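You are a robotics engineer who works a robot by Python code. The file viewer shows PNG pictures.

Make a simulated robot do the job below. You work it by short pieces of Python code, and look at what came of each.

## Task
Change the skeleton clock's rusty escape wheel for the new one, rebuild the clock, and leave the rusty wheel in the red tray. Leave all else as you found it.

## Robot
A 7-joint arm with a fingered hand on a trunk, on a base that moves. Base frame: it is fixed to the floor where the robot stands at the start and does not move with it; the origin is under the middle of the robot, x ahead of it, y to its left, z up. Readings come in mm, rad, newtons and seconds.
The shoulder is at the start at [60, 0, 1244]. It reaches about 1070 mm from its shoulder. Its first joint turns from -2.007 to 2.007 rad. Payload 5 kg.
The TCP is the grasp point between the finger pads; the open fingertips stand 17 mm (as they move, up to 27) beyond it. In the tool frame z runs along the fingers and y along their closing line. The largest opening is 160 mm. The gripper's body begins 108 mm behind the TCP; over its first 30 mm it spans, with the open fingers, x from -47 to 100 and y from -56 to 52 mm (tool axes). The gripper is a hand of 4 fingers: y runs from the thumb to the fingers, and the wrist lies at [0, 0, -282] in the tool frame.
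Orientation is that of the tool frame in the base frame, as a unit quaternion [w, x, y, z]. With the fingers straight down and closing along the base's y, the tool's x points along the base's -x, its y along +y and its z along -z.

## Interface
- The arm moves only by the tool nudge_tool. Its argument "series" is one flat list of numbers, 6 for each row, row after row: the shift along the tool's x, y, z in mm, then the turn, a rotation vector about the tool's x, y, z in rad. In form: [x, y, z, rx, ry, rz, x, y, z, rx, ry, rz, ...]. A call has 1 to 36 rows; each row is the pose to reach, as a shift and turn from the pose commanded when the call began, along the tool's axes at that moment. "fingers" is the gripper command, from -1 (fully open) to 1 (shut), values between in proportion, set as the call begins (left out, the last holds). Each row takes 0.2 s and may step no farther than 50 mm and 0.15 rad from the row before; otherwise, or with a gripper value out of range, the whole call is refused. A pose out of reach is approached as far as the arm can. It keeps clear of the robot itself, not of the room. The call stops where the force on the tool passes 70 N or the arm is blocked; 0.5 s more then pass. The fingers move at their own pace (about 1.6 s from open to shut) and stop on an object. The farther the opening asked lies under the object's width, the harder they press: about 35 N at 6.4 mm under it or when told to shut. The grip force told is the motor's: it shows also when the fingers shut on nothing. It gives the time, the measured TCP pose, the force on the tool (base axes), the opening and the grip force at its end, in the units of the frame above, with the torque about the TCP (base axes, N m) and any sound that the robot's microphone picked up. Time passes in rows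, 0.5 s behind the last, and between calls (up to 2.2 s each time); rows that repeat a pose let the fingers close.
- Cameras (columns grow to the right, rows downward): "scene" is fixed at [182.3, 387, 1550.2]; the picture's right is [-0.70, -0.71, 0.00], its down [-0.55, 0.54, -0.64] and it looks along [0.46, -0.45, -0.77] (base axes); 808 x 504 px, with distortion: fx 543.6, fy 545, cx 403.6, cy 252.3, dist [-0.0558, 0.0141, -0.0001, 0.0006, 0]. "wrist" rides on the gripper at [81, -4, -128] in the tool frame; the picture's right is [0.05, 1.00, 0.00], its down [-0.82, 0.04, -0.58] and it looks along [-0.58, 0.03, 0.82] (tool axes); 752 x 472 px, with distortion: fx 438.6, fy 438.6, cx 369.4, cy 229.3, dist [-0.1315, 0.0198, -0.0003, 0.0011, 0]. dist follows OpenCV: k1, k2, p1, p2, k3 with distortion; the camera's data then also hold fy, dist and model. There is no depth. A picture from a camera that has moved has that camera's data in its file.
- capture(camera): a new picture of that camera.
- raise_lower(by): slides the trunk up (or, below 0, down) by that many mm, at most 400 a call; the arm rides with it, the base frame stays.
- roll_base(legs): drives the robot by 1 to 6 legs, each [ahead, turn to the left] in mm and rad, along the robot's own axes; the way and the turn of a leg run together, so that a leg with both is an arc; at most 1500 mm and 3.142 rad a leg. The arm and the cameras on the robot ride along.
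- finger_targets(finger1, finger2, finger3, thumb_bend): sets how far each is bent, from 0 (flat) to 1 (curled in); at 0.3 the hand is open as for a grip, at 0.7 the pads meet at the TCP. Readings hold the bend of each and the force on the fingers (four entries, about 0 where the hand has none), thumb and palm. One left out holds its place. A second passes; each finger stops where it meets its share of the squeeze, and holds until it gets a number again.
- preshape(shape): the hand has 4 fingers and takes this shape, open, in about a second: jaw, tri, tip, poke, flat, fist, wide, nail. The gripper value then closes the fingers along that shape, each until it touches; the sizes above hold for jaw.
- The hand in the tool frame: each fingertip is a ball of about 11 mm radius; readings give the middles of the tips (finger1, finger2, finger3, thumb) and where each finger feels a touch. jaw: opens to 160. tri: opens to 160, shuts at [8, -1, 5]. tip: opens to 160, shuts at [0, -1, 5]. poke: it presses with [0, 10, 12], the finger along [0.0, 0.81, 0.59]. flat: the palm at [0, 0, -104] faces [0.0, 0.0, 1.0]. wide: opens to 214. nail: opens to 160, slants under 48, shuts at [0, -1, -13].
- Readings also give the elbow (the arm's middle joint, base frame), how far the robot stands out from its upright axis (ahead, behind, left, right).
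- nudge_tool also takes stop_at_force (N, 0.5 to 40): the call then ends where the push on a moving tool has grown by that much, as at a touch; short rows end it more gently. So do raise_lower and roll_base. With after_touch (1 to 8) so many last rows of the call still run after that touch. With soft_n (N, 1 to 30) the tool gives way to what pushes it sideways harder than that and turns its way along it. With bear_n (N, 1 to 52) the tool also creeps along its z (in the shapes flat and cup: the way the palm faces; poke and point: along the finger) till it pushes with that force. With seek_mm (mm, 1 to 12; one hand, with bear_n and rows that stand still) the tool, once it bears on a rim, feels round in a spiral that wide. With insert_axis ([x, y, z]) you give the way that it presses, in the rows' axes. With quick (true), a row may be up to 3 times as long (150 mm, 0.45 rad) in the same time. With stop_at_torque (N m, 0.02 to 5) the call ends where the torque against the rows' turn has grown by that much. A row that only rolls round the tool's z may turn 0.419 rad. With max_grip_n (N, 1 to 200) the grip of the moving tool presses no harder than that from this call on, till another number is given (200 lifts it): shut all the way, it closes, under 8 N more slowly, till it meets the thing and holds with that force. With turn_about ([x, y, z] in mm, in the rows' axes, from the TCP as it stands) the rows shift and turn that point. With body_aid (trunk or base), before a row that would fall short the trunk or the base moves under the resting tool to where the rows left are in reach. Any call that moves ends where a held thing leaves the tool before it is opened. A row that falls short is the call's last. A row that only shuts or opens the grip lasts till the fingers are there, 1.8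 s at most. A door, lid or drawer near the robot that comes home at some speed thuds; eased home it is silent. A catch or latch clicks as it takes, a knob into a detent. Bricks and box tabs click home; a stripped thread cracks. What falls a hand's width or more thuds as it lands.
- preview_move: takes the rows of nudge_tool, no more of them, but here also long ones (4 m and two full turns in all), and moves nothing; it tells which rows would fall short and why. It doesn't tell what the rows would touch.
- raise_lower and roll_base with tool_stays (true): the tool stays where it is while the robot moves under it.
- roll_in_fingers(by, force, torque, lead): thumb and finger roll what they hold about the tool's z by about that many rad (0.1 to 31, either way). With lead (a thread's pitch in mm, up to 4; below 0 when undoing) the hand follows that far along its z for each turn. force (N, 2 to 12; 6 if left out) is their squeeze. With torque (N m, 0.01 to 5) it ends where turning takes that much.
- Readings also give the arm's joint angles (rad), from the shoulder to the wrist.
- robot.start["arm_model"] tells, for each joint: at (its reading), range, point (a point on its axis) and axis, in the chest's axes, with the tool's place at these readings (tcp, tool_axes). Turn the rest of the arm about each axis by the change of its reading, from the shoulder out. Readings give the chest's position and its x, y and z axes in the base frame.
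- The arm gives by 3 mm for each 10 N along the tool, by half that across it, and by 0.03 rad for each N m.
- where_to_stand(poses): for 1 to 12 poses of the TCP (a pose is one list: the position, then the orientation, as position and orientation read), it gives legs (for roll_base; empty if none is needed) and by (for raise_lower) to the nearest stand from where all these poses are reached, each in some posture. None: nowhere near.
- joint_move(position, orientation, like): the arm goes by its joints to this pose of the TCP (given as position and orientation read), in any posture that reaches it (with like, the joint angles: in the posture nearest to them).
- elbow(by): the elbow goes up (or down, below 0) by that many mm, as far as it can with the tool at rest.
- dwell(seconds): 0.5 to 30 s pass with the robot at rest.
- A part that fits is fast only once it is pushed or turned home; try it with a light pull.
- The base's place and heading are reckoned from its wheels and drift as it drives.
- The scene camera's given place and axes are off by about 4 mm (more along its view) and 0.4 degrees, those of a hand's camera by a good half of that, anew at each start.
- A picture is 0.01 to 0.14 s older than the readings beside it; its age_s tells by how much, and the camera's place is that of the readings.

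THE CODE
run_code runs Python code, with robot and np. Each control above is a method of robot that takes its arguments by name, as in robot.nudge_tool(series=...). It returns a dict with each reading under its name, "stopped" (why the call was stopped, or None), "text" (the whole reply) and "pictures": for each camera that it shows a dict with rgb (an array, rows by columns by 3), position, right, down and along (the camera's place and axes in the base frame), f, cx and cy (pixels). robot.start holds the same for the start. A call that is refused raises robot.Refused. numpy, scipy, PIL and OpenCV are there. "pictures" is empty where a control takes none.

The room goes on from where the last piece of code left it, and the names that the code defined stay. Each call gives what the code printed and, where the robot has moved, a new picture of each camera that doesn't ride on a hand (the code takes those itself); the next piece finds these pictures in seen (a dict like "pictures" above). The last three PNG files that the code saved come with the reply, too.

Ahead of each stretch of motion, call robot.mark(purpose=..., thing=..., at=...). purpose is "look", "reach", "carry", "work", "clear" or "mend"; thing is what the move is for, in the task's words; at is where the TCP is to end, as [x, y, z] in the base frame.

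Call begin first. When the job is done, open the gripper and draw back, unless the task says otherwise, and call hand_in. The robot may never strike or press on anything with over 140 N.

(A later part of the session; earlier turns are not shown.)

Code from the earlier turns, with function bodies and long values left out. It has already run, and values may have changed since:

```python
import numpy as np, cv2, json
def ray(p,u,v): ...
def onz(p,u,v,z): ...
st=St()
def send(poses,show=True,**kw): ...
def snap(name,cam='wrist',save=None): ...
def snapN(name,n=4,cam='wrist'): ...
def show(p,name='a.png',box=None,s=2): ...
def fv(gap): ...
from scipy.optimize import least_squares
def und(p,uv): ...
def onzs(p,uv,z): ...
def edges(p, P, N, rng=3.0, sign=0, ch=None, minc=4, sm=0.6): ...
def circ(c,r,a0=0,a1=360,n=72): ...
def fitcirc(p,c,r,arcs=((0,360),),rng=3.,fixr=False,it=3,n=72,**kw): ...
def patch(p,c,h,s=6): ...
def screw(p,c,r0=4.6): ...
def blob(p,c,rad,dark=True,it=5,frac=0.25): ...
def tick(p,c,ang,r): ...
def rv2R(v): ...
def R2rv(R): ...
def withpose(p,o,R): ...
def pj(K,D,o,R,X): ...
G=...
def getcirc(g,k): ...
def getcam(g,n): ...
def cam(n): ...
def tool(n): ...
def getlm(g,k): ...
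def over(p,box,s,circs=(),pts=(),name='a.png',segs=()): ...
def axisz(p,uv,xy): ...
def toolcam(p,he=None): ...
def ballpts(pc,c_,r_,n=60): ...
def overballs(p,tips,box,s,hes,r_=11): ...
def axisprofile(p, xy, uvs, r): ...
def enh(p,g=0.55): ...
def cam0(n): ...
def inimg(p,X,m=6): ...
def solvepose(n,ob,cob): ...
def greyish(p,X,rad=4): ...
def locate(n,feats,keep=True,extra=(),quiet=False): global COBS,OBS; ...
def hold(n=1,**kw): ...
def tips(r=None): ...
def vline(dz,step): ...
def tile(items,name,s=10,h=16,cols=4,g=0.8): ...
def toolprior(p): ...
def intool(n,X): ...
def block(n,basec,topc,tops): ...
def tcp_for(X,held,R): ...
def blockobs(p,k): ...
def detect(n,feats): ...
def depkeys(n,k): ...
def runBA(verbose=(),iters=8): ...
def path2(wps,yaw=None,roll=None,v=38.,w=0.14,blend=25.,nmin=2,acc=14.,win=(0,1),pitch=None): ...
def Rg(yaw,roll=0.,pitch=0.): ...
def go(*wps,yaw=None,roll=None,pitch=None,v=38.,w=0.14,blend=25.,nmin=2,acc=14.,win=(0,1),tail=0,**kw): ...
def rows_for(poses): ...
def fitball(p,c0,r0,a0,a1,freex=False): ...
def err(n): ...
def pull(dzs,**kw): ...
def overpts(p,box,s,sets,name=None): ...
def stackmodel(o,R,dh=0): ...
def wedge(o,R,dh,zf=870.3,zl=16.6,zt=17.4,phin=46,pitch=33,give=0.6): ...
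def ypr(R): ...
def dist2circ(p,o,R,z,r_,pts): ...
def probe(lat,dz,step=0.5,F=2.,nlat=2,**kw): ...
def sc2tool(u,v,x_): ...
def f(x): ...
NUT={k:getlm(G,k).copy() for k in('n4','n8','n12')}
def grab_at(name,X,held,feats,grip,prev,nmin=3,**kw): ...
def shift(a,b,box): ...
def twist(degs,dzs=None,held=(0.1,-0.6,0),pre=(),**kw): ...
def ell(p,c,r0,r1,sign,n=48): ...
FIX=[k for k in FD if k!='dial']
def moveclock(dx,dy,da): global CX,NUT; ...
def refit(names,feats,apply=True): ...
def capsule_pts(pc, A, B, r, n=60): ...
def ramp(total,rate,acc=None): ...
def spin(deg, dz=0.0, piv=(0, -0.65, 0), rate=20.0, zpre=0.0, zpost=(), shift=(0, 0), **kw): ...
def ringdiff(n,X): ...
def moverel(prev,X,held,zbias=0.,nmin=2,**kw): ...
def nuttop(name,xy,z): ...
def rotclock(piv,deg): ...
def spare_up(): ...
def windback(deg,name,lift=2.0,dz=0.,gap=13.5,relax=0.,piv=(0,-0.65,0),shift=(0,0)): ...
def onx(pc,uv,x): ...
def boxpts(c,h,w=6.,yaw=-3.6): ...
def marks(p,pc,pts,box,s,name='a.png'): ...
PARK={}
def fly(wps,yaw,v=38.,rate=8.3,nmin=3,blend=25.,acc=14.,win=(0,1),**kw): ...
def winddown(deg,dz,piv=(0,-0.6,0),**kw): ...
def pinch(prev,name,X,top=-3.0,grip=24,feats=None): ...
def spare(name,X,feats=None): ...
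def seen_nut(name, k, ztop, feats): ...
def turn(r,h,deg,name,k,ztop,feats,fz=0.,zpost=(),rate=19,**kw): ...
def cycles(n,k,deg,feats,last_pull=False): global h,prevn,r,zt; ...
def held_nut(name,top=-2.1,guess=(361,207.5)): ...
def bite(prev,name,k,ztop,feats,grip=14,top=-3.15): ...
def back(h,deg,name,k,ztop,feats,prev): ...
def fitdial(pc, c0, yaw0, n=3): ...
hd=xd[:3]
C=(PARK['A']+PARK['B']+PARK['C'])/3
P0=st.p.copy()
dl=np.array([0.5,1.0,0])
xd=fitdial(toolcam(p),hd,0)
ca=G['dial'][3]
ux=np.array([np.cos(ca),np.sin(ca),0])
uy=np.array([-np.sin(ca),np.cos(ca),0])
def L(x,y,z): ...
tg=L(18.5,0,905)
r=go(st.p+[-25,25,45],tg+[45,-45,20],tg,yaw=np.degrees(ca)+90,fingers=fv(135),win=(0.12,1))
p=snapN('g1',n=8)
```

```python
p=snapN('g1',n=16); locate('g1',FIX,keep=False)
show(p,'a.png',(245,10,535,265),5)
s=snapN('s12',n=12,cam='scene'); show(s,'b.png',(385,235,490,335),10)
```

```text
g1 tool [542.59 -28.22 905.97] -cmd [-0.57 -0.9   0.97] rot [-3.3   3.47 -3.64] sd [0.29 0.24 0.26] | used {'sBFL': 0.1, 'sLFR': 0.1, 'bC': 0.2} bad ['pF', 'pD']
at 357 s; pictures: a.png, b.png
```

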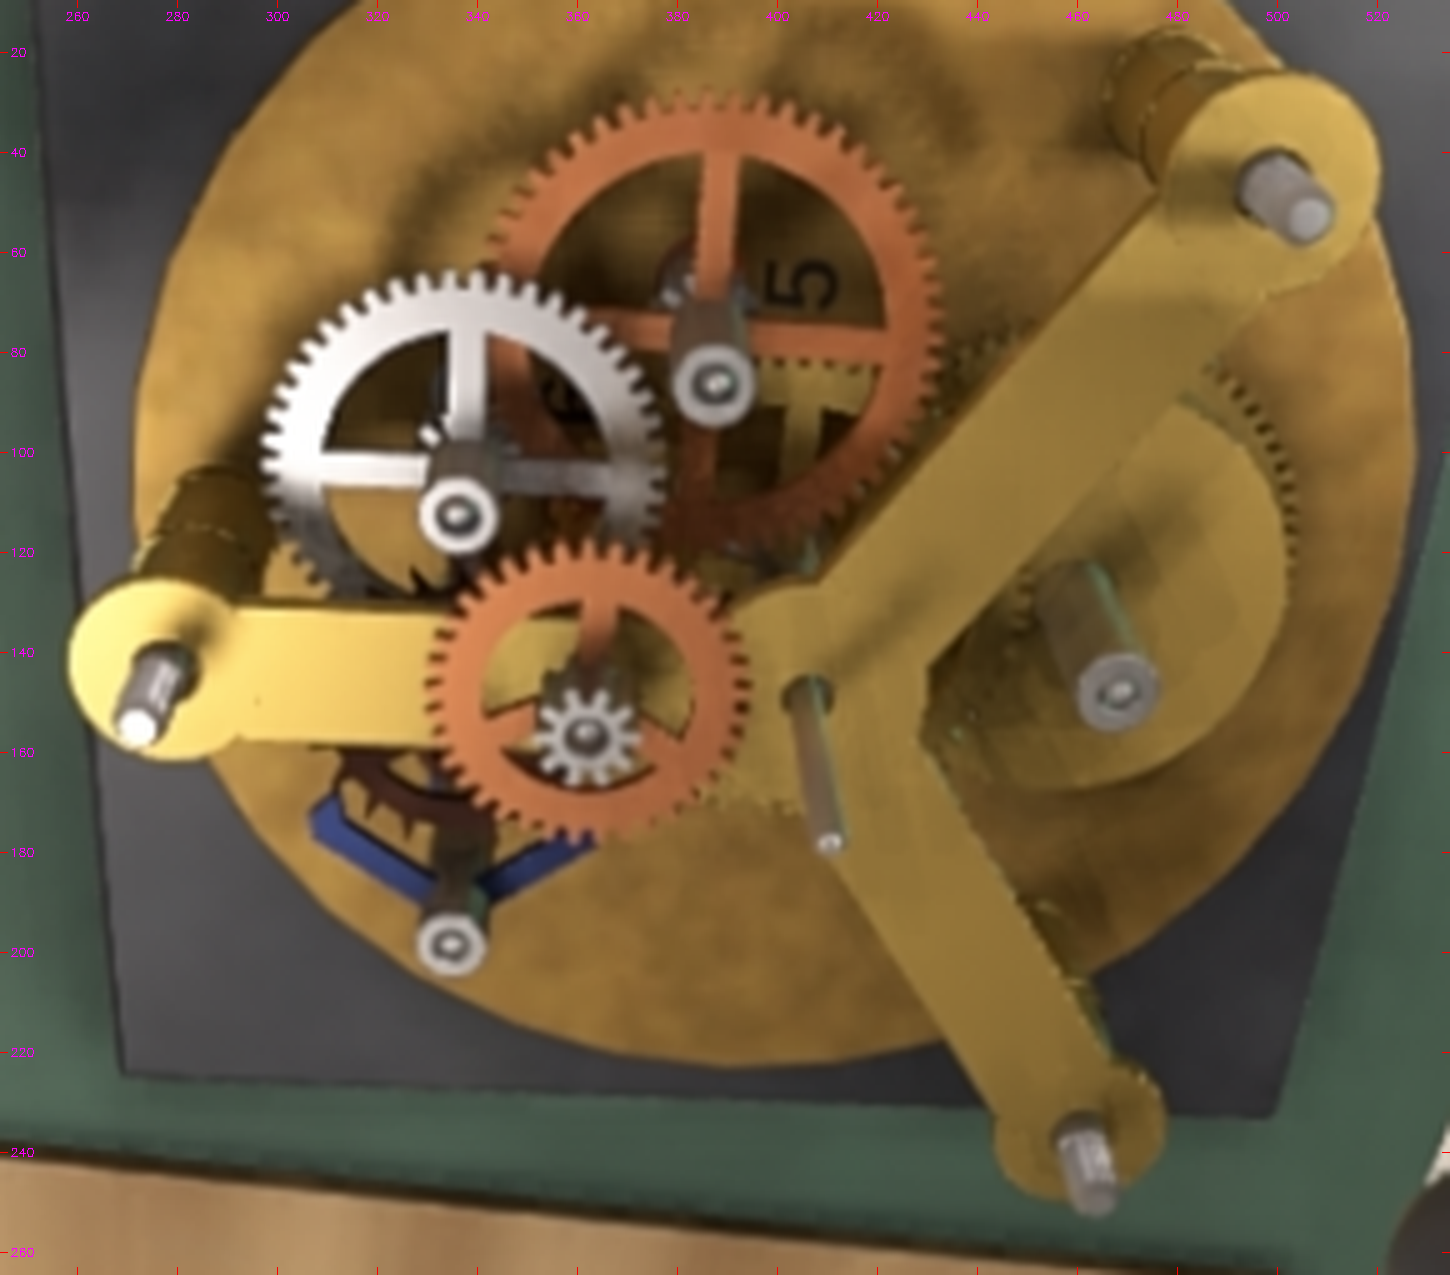

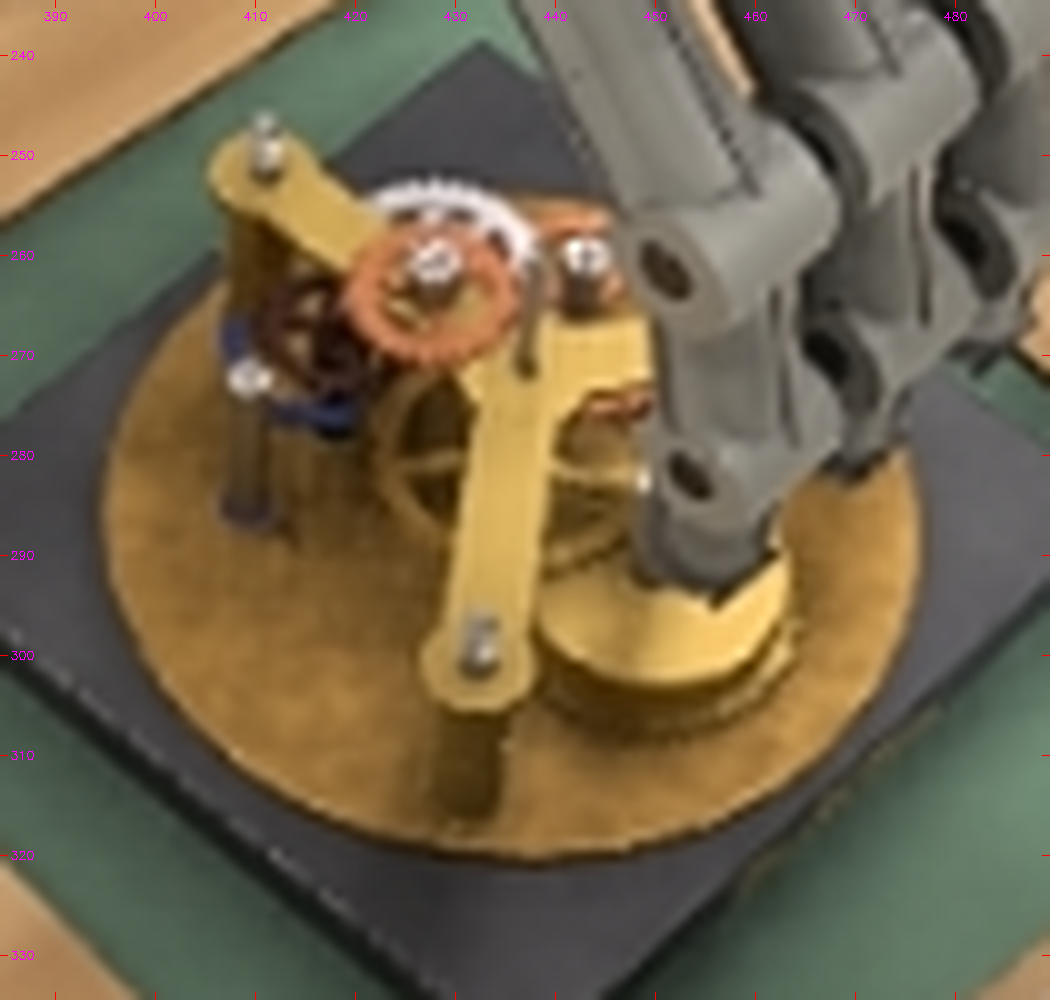

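```python
pc=cam('g1')
def loc(X):
    d=np.array(X,float)-np.r_[G['dial'][:2],0]; a=G['dial'][3]; return np.array([d[0]*np.cos(a)+d[1]*np.sin(a),-d[0]*np.sin(a)+d[1]*np.cos(a),d[2]])
tops={'n12':(272,155),'n4':(506.3,52.8),'n8':(463,249)}
for k,uv in tops.items(): print(k,loc(onz(pc,*uv,867.8)),loc(NUT[k]))
print('arbor',loc(onz(pc,410.3,178,883.6)))
for k,uv,top in (('n4',(499.3,46.3),(506.3,52.8,867.8)),('arb',(406,148.5),(410.3,178,883.6)),('n12',(277.8,142.5),(272,155,867.8)),('n8',(460.3,236),(463,249,867.8))):
    xy=onz(pc,*top)[:2]; print(k,'hole z',axisz(pc,uv,xy))
for k,uv,z in (('third',(387.3,86.3),851.5),('fourth',(336.2,112.5),851.5),('barrel',(468,147.8),851.7),('pallet',(335,198.3),851.5),('minpin',(362,156.6),865.8)): print(k,loc(onz(pc,*uv,z)))
ZBR=856.0
for k,uv in (('tip12',(258.3,142)),('pad12a',(276,125.5)),('pad12b',(278,161.5)),('arm12a',(300,132)),('arm12b',(300,157.8)),('4rear1',(496,69)),('4rear2',(430.5,143)),('8rear1',(428.5,157)),('8rear2',(466,221.5)),('4front1',(477,51)),('4front2',(409,126.5)),('pad4',(520.7,44))): print(k,loc(onz(pc,*uv,ZBR)))
show(enh(p,0.7),'a.png',(250,95,380,215),11)
```

```text
n12 [ 57.82   0.01 867.8 ] [ 57.94  -0.27 867.79]
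n4 [-33.93 -47.54 867.8 ] [-33.16 -47.59 867.79]
n8 [-32.72  47.04 867.8 ] [-33.1   47.39 867.79]
arbor [ -0.31   0.12 883.6 ]
n4 hole z (np.float64(857.1113521534254), np.float64(0.11513091949437877), np.float64(192.69160626692158))
arb hole z (np.float64(855.9022459399533), np.float64(0.37217624887098477), np.float64(201.71472762580942))
n12 hole z (np.float64(854.5468050921713), np.float64(0.26685615964215825), np.float64(205.09774720984112))
n8 hole z (np.float64(857.1258696510425), np.float64(0.5236343679790217), np.float64(229.59169664040655))
third [  9.53 -26.74 851.5 ]
fourth [ 31.31 -13.95 851.5 ]
barrel [-30.05   0.05 851.7 ]
pallet [ 31.55  30.55 851.5 ]
minpin [ 19.18   0.21 865.8 ]
tip12 [ 66.17  -0.5  856.  ]
pad12a [ 57.59  -8.68 856.  ]
pad12b [ 57.8   9.  856. ]
arm12a [ 47.05  -5.96 856.  ]
arm12b [ 47.5    6.74 856.  ]
4rear1 [-34.72 -38.15 856.  ]
4rear2 [-11.44  -3.28 856.  ]
8rear1 [-11.39   3.7  856.  ]
8rear2 [-34.93  38.48 856.  ]
4front1 [-25.51 -44.87 856.  ]
4front2 [ -0.99 -10.64 856.  ]
pad4 [-42.98 -49.05 856.  ]
at 357 s; pictures: a.png
```

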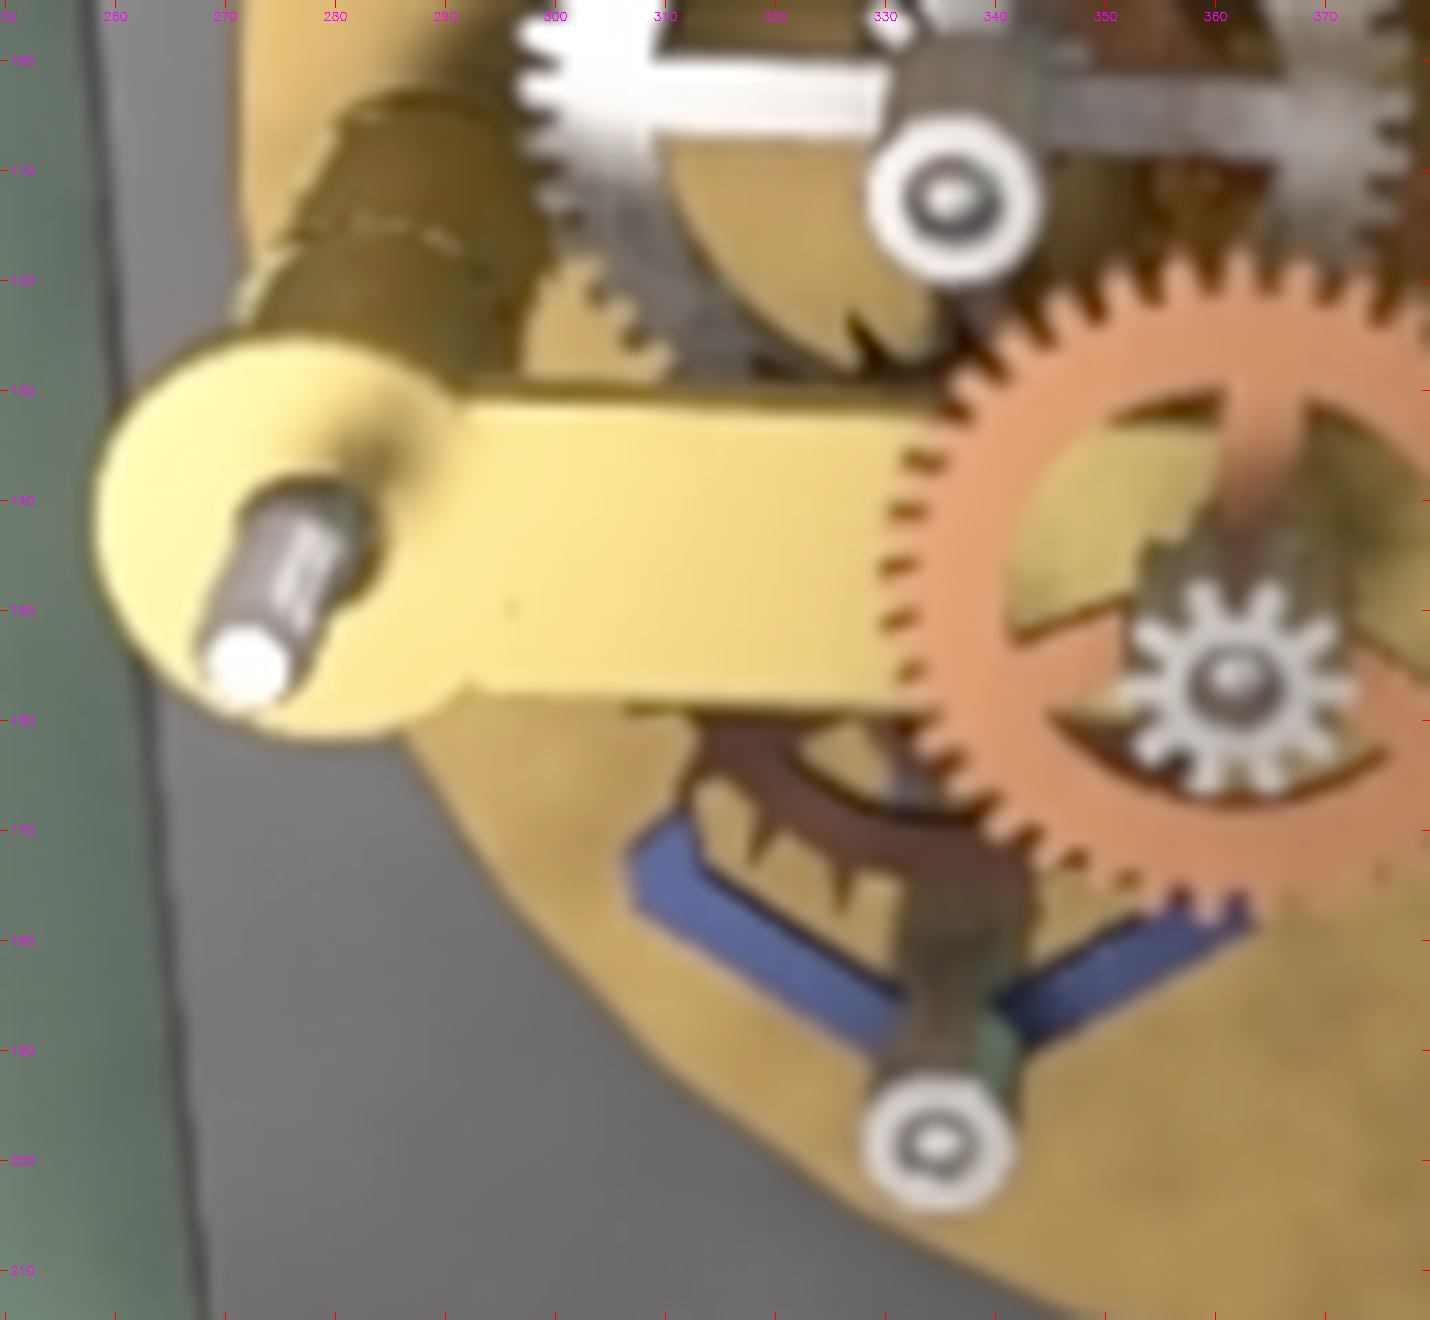

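```python
ZBR=856.0
r=robot.finger_targets(finger2=0.12); st.last=r; print(r['fingertips'],r['bend'])
t,Rt=tool('g1'); Xb=L(-0.2,0,ZBR); d=tcp_for(Xb,[0,18.5,8.0],Rt)-t; print(d)
r=go(st.p+d+[0,0,-0.2],acc=8); print(r['fingertips'])
p=snapN('g2',n=10); locate('g2',FIX,keep=False); print(intool('g2',Xb))
CL={'n12':(57.9,0,867.8),'n4':(-33.3,-47.5,867.8),'n8':(-33.2,47.4,867.8),'arb':(0,0,883.6),'third':(9.7,-26.8,851.5),'fourth':(31.5,-14,851.5),'barrel':(-29.9,0,851.6),'pallet':(31.7,30.5,851.5)}
marks(p,cam('g2'),np.array([L(*v) for v in CL.values()]),(0,0,752,472),1.8);
```

```text
[[29.5, 78.3, 5.5], [-0.7, 97.0, 1.2], [-30.1, 78.2, 6.5], [-0.4, -80.6, 3.9]] [0.36, 0.25, 0.36, 0.36]
[  0.4    0.85 -42.04]
t 359.4 stop None | pos [543.8, -26.4, 863.8] cmd [543.56 -26.47 862.76] d [0.24 0.07 1.04] drot [-3.  3. -7.] | F [0.2, 0.4, 0.7] T [0.02, -0.04, -0.01] gap 146.5 gf 0.0 ff [0.1, 0.0, 0.1, 0.0, 0.0, 0.1]
    joints allow a turn about the tool's z of: [6.283, -0.349]
[[29.5, 78.3, 5.5], [-0.2, 105.4, -2.1], [-30.1, 78.2, 6.5], [-0.4, -80.6, 3.9]]
g2 tool [542.78 -27.55 862.72] -cmd [-0.77 -1.08 -0.04] rot [-4.07  3.76 -5.51] sd [0.26 0.25 0.28] | used {'sBFL': 0.1, 'sLFR': 0.1} bad ['pF']
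[-0.14 18.29  6.79]
at 359 s; pictures: scene, a.png
```

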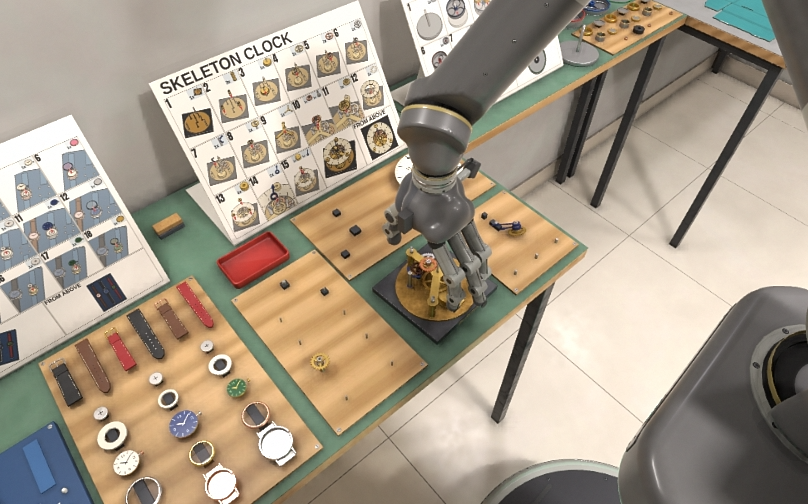

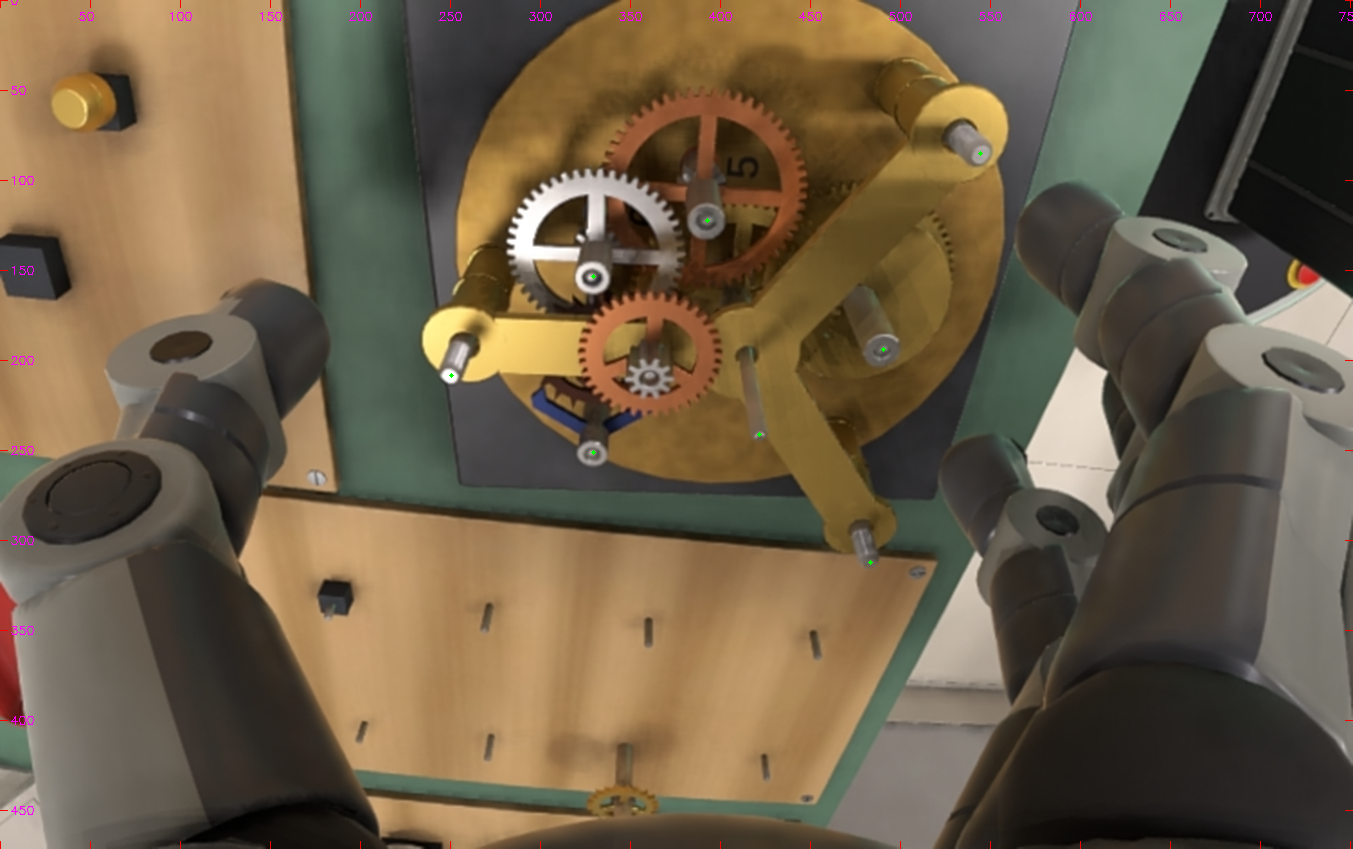

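```python
r=robot.finger_targets(finger1=0.58,finger3=0.58,thumb_bend=0.58); st.last=r; print(r['text'])
p=snapN('g3',n=8); locate('g3',FIX,keep=False)
marks(p,cam('g3'),np.array([L(*v) for v in CL.values()]),(0,0,752,472),1.8);
```

```text
t: 360.7
position: [542.7, -27.5, 863.9]
orientation: [0.002, 0.714, -0.7, 0.001]
force: [-0.1, 0.4, 0.9]
mean force: [0.12, -0.3, 0.29]
wrist_torque: [-0.02, -0.07, -0.01]
finger_gap: 104.2
grasp_force: 12.3
shape: fingers
bend: [0.46, 0.14, 0.46, 0.4]
finger forces: [6.4, 0.0, 6.4, 0.0, 12.1, 0.0]
fingertips: [[30.1, 58.1, 9.4], [-0.3, 111.0, -5.2], [-29.6, 57.7, 8.4], [-0.6, -57.5, 8.6]]
touch: [[35.4, 51.2, 8.7], -, [-35.5, 50.6, 8.7], [0.3, -48.1, 9.0]]
joint angles: [0.52, 0.867, 0.55, 1.981, -1.042, 0.637, -2.667]
elbow: [344.1, -139.7, 1466.2]
trunk travel left (down, up): [-852.0, 138.0]
robot x, y, heading: [-3.9, -0.0, -0.003]
stands out: [632.0, 302.0, 345.0, 345.0]
chest position: [-0.2, 0.2, 1243.3]
chest axes: [[1.0, 0.0, 0.0], [0.0, 1.0, 0.0], [0.0, 0.0, 1.0]]
g3 tool [544.47 -27.62 862.76] -cmd [ 0.91 -1.15 -0.  ] rot [-5.76  0.14 -7.23] sd [0.37 0.51 0.45] | used {'pF': 0.9} bad []
at 361 s; pictures: scene, a.png
```

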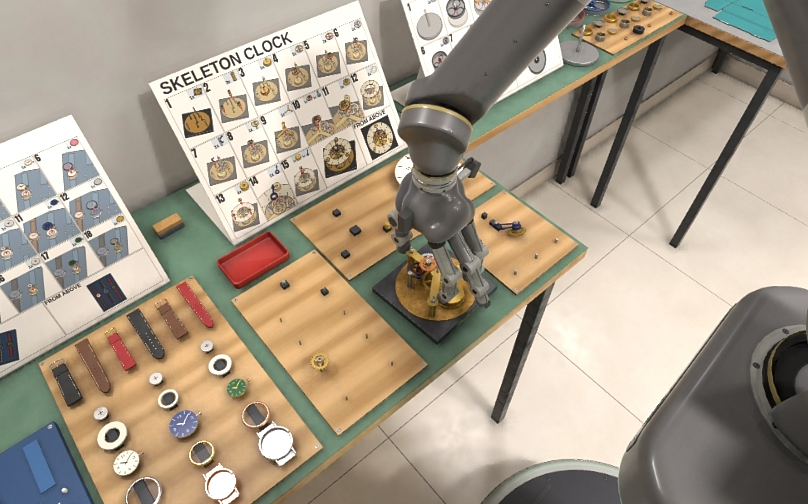

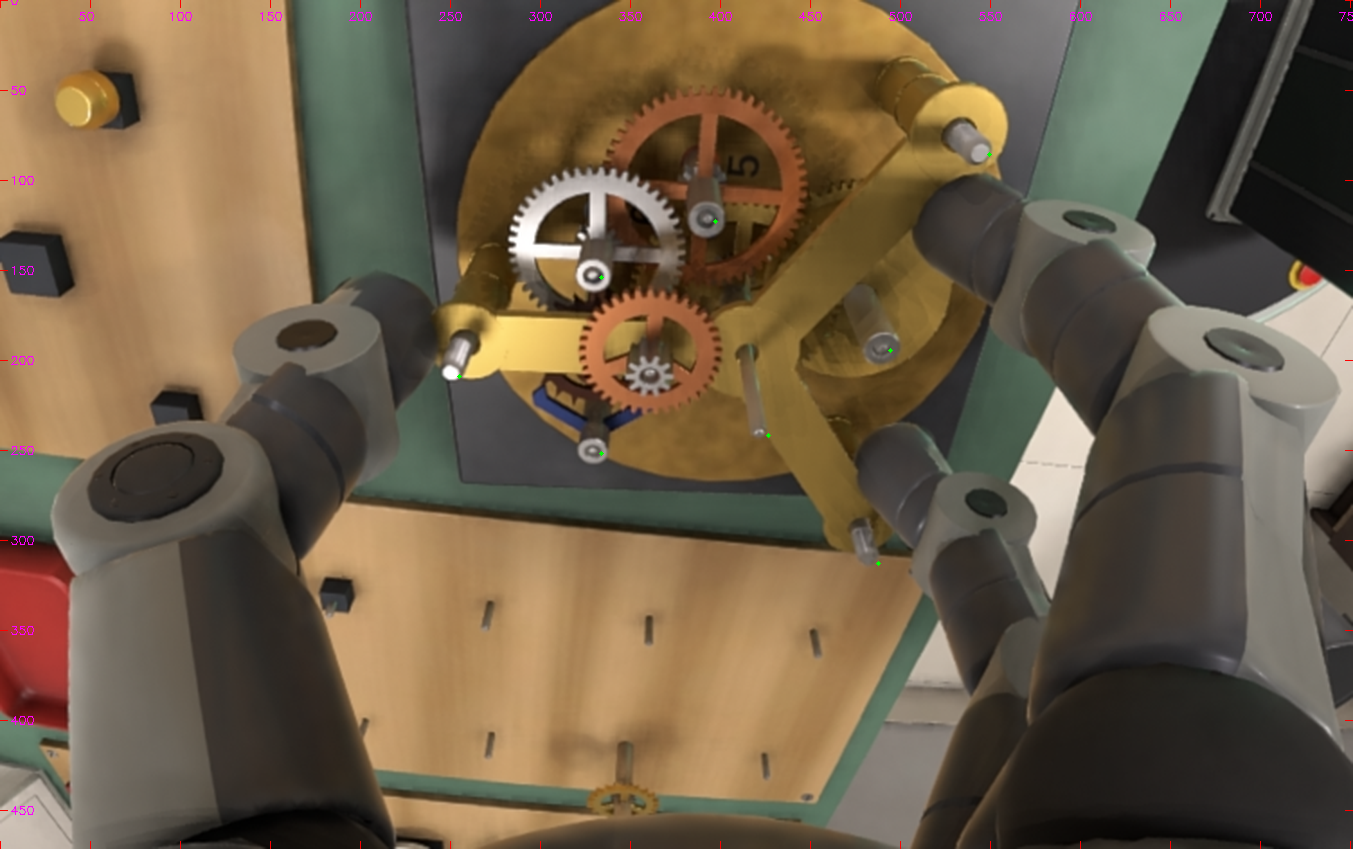

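```python
robot.mark(purpose='carry',thing="the bridge",at=[729,-31,826])
BRPOSE=(st.p.copy(),st.R.copy(),st.yaw)
r=pull([1,2.5,4.5,7,10,13,16,16],stop_at_force=6); print(r['fingertips'])
p=snapN('g4',n=8); locate('g4',FIX,keep=False)
show(p,'a.png',(200,10,580,330),3.6);
```

```text
t 362.5 stop None | pos [543.4, -27.0, 878.5] cmd [543.56 -26.47 878.76] d [-0.16 -0.53 -0.26] drot [-4.  1. -7.] | F [2.4, -1.5, -3.1] T [0.02, -0.05, 0.01] gap 104.2 gf 12.4 ff [5.6, 0.1, 6.4, 0.0, 13.3, 0.1]
    touch: [[35.2, 52.3, 9.5], -, [-35.4, 52.3, 8.3], [-0.1, -47.9, 9.2]] / joints allow a turn about the tool's z of: [6.283, -0.349]
[[30.1, 58.1, 9.4], [0.4, 113.2, -6.7], [-29.6, 57.9, 7.6], [-0.6, -57.5, 8.6]]
g4 tool [543.28 -27.21 878.49] -cmd [-0.28 -0.74 -0.27] rot [-4.22  1.43 -7.11] sd [0.36 0.34 0.43] | used {'b8': 0.1, 'bC': 0.1} bad ['pF']
at 363 s; pictures: scene, a.png
```

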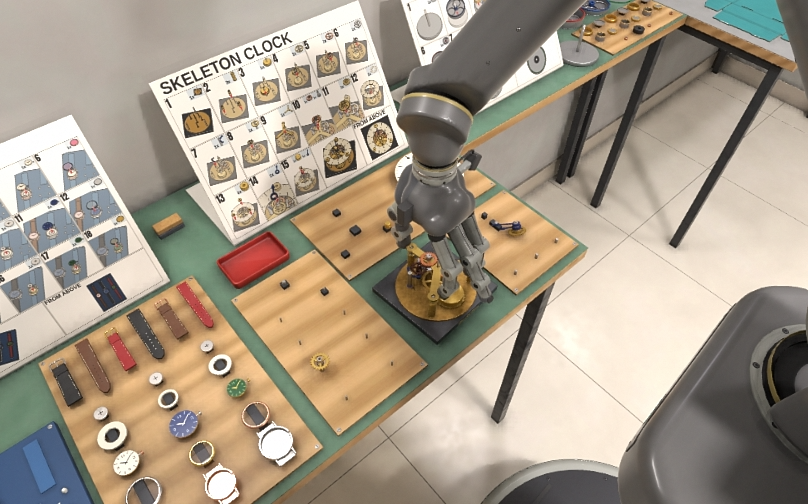

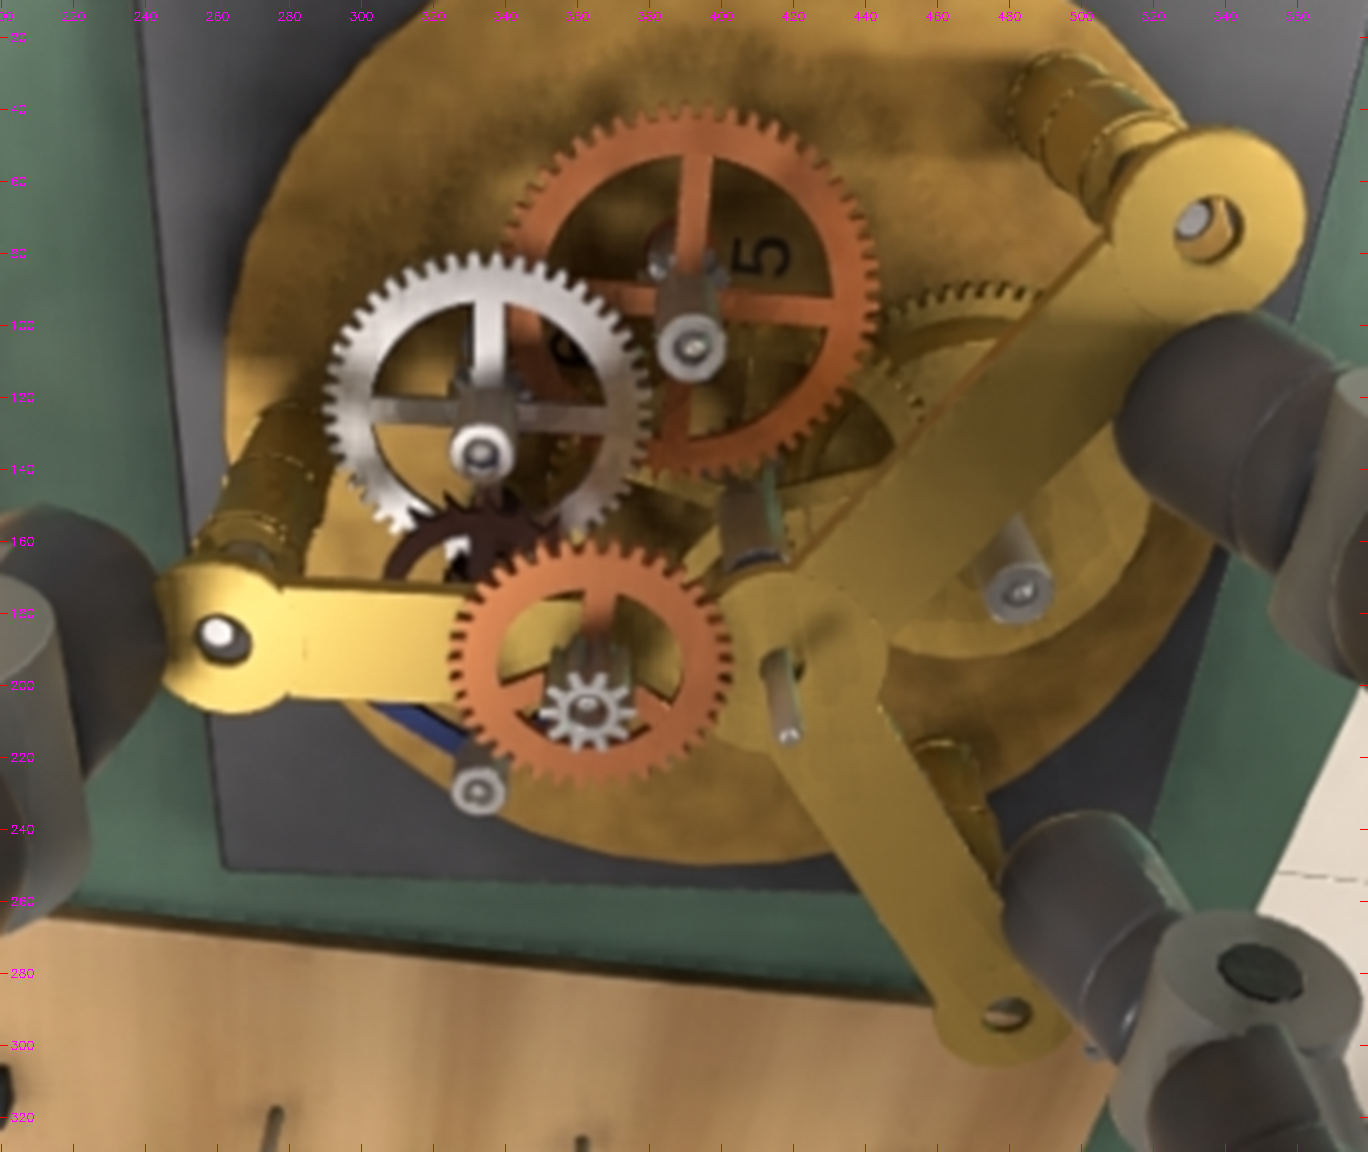

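```python
P0=st.p.copy(); dl=np.array([0.5,-0.3,0])
r=send([(P0+dl+[0,0,z],st.R) for z in (2,5,8.5,12,15.5,19,22)],stop_at_force=6); print(r['fingertips'])
p=snapN('g5',n=8); locate('g5',FIX,keep=False)
show(p,'a.png',(200,10,580,330),3.6);
```

```text
t 364.3 stop None | pos [544.4, -26.8, 900.4] cmd [544.06 -26.77 900.76] d [ 0.34 -0.03 -0.36] drot [-3.  3. -4.] | F [0.5, -0.1, -1.3] T [0.01, -0.01, -0.01] gap 104.3 gf 12.7 ff [7.1, 0.0, 7.1, 0.1, 12.3, 0.0]
    touch: [[35.0, 52.2, 9.1], -, [-34.9, 52.8, 8.5], [0.5, -45.9, 9.2]] / joints allow a turn about the tool's z of: [6.283, -0.349]
[[30.1, 59.0, 9.2], [0.4, 113.2, -6.7], [-29.6, 57.9, 7.6], [-0.3, -56.5, 8.6]]
g5 tool [544.16 -27.3  900.39] -cmd [ 0.1  -0.53 -0.37] rot [-4.56  2.28 -4.9 ] sd [0.31 0.31 0.37] | used {'pF': 0.6, 'sLBR': 0.7, 'bC': 0.2} bad ['pD']
at 364 s; pictures: scene, a.png
```

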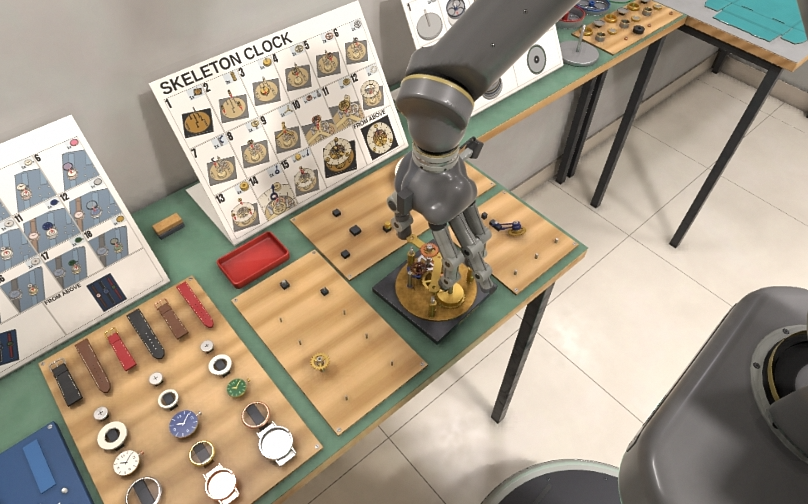

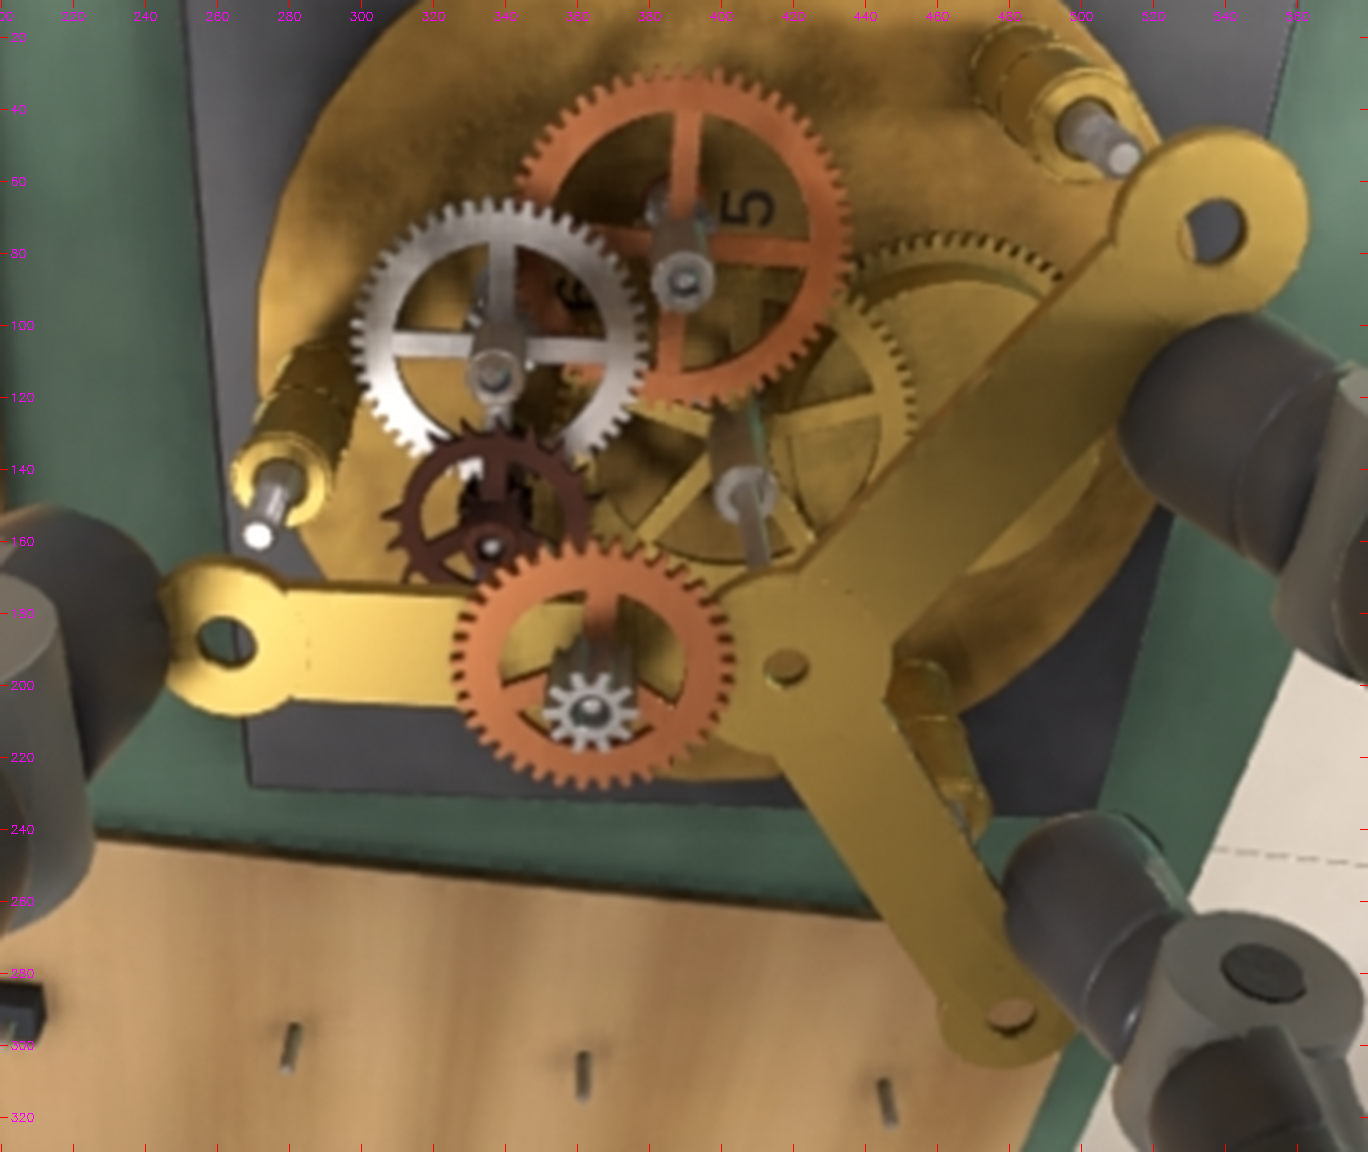

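```python
pt=toolcam(p); hb=onz(pt,418,194.3,7.0); print(hb,[onz(pt,*uv,7.0) for uv in ((262.7,188),(536.5,73.5),(480.3,291.3))])
BC=getlm(G,'bC').copy(); BC[2]=812.1; print(BC)
tg=tcp_for(BC,hb,Rg(40)); tg[2]=841; tg+=[1.2,0.6,0]
r=go(st.p+[0,0,20],[640,-28,915],tg+[-8,0,35],tg,yaw=40,v=30,acc=8,win=(0.15,0.95)); print(r['fingertips'])
p=snapN('g6',n=8); locate('g6',FIX,keep=False); print(intool('g6',BC))
marks(p,cam('g6'),np.vstack([boxpts(BC,7,8),boxpts(getlm(G,'b8'),7),boxpts(getlm(G,'b12'),7)]),(0,0,752,472),1.8);
```

```text
[ 0.71 19.59  7.  ] [array([  0.6 , -37.69,   7.  ]), array([47.78, 52.68,  7.  ]), array([-46.91,  52.78,   7.  ])]
[716.93 -16.99 812.1 ]
t 367.0 stop None | pos [730.7, -32.0, 840.9] cmd [731.27 -30.94 841.  ] d [-0.57 -1.06 -0.1 ] drot [-6.  6. -0.] | F [-0.2, 0.1, -1.6] T [0.01, -0.05, 0.0] gap 104.3 gf 13.4 ff [7.1, 0.0, 7.0, 0.0, 12.2, 0.0]
    touch: [[34.9, 52.1, 8.6], -, [-34.9, 53.4, 8.9], [-0.2, -45.9, 9.3]] / joints allow a turn about the tool's z of: [6.283, -0.873]
[[30.1, 59.0, 9.2], [0.4, 113.2, -6.7], [-29.6, 57.9, 7.6], [-0.3, -56.5, 8.6]]
g6 tool [730.66 -32.52 840.42] -cmd [-0.61 -1.57 -0.58] rot [-7.8   6.98  0.45] sd [0.16 0.19 0.26] | used {'sBBL': 0.8, 'b8': 0.2, 'b12': 0.3} bad []
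[ 0.24 20.76 28.29]
at 367 s; pictures: scene, a.png
```

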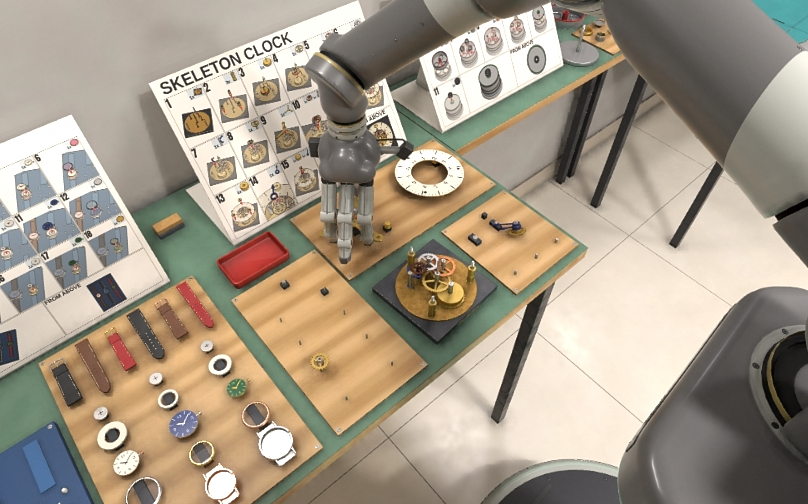

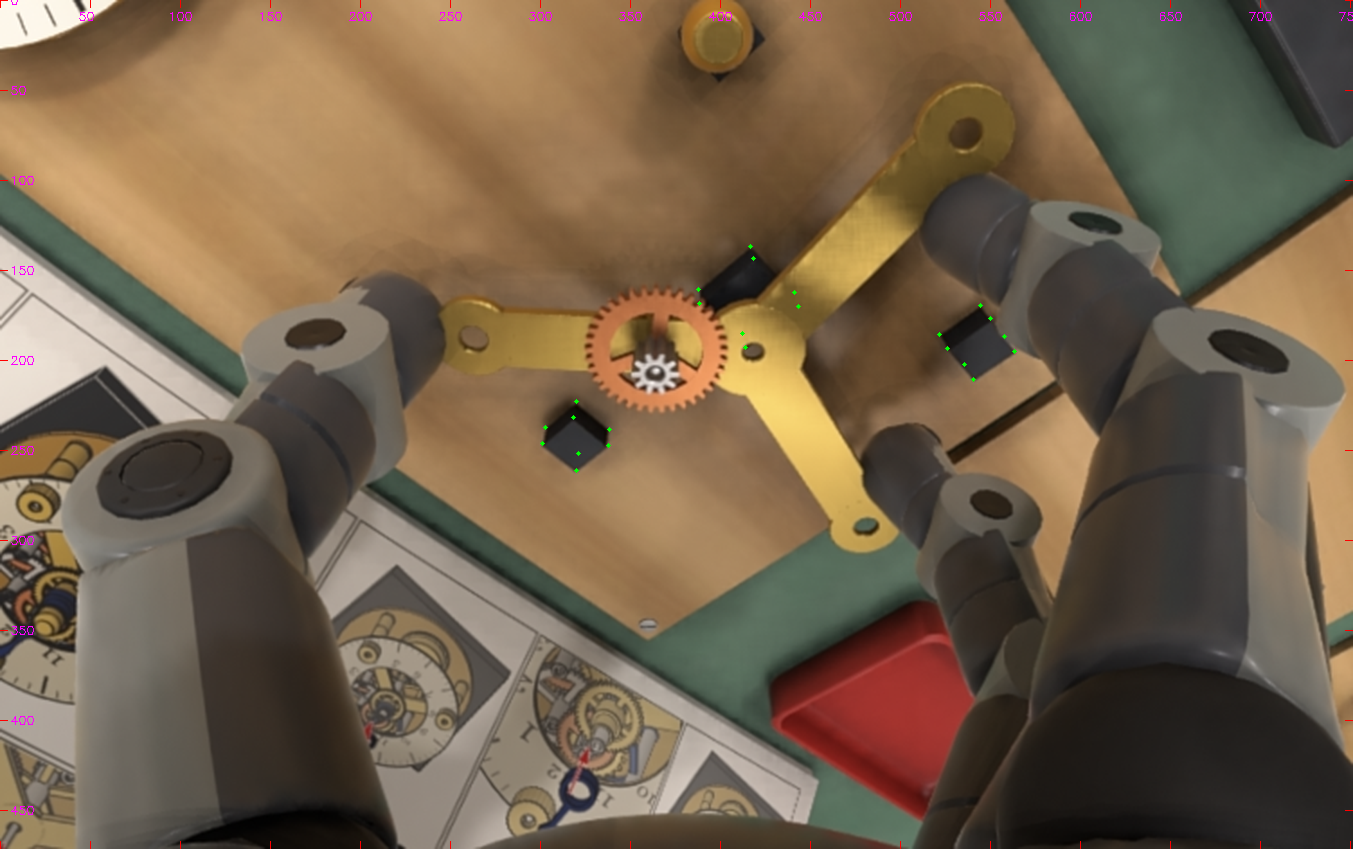

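```python
t,Rt=tool('g6'); dl=Rt@np.array([-0.5,1.2,0]); dl[2]=0; P0=st.p.copy()
r=send([(P0+dl*0.7+[0,0,-4],st.R),(P0+dl+[0,0,-8],st.R),(P0+dl+[0,0,-11],st.R),(P0+dl+[0,0,-12.8],st.R),(P0+dl+[0,0,-14.0],st.R)]); print(r['fingertips'])
p=snapN('g7',n=8); locate('g7',FIX,keep=False); print(intool('g7',BC))
marks(p,cam('g7'),np.vstack([boxpts(BC,7,8),boxpts(getlm(G,'b8'),7),boxpts(getlm(G,'b12'),7)]),(200,10,600,330),3.3);
```

```text
t 368.3 stop None | pos [729.7, -30.9, 828.1] cmd [730.88 -29.7  827.  ] d [-1.18 -1.2   1.1 ] drot [-9.  1. -4.] | F [0.0, 0.7, 1.8] T [-0.09, -0.17, 0.03] gap 104.3 gf 14.6 ff [7.0, 0.1, 7.2, 0.0, 15.1, 0.1]
    touch: [[35.7, 51.8, 9.1], -, [-35.3, 53.2, 8.9], [-0.5, -48.6, 11.1]] / joints allow a turn about the tool's z of: [6.283, -0.873]
[[30.1, 59.0, 9.2], [0.4, 113.2, -6.7], [-29.6, 57.9, 7.6], [-0.3, -56.5, 8.6]]
g7 tool [730.2  -31.12 827.98] -cmd [-0.68 -1.41  0.98] rot [-9.7   0.45 -3.62] sd [0.17 0.18 0.25] | used {'sBBL': 0.3, 'b8': 0.5, 'b12': 0.1} bad ['sLBR']
[ 1.06 19.46 15.75]
at 368 s; pictures: scene, a.png
```

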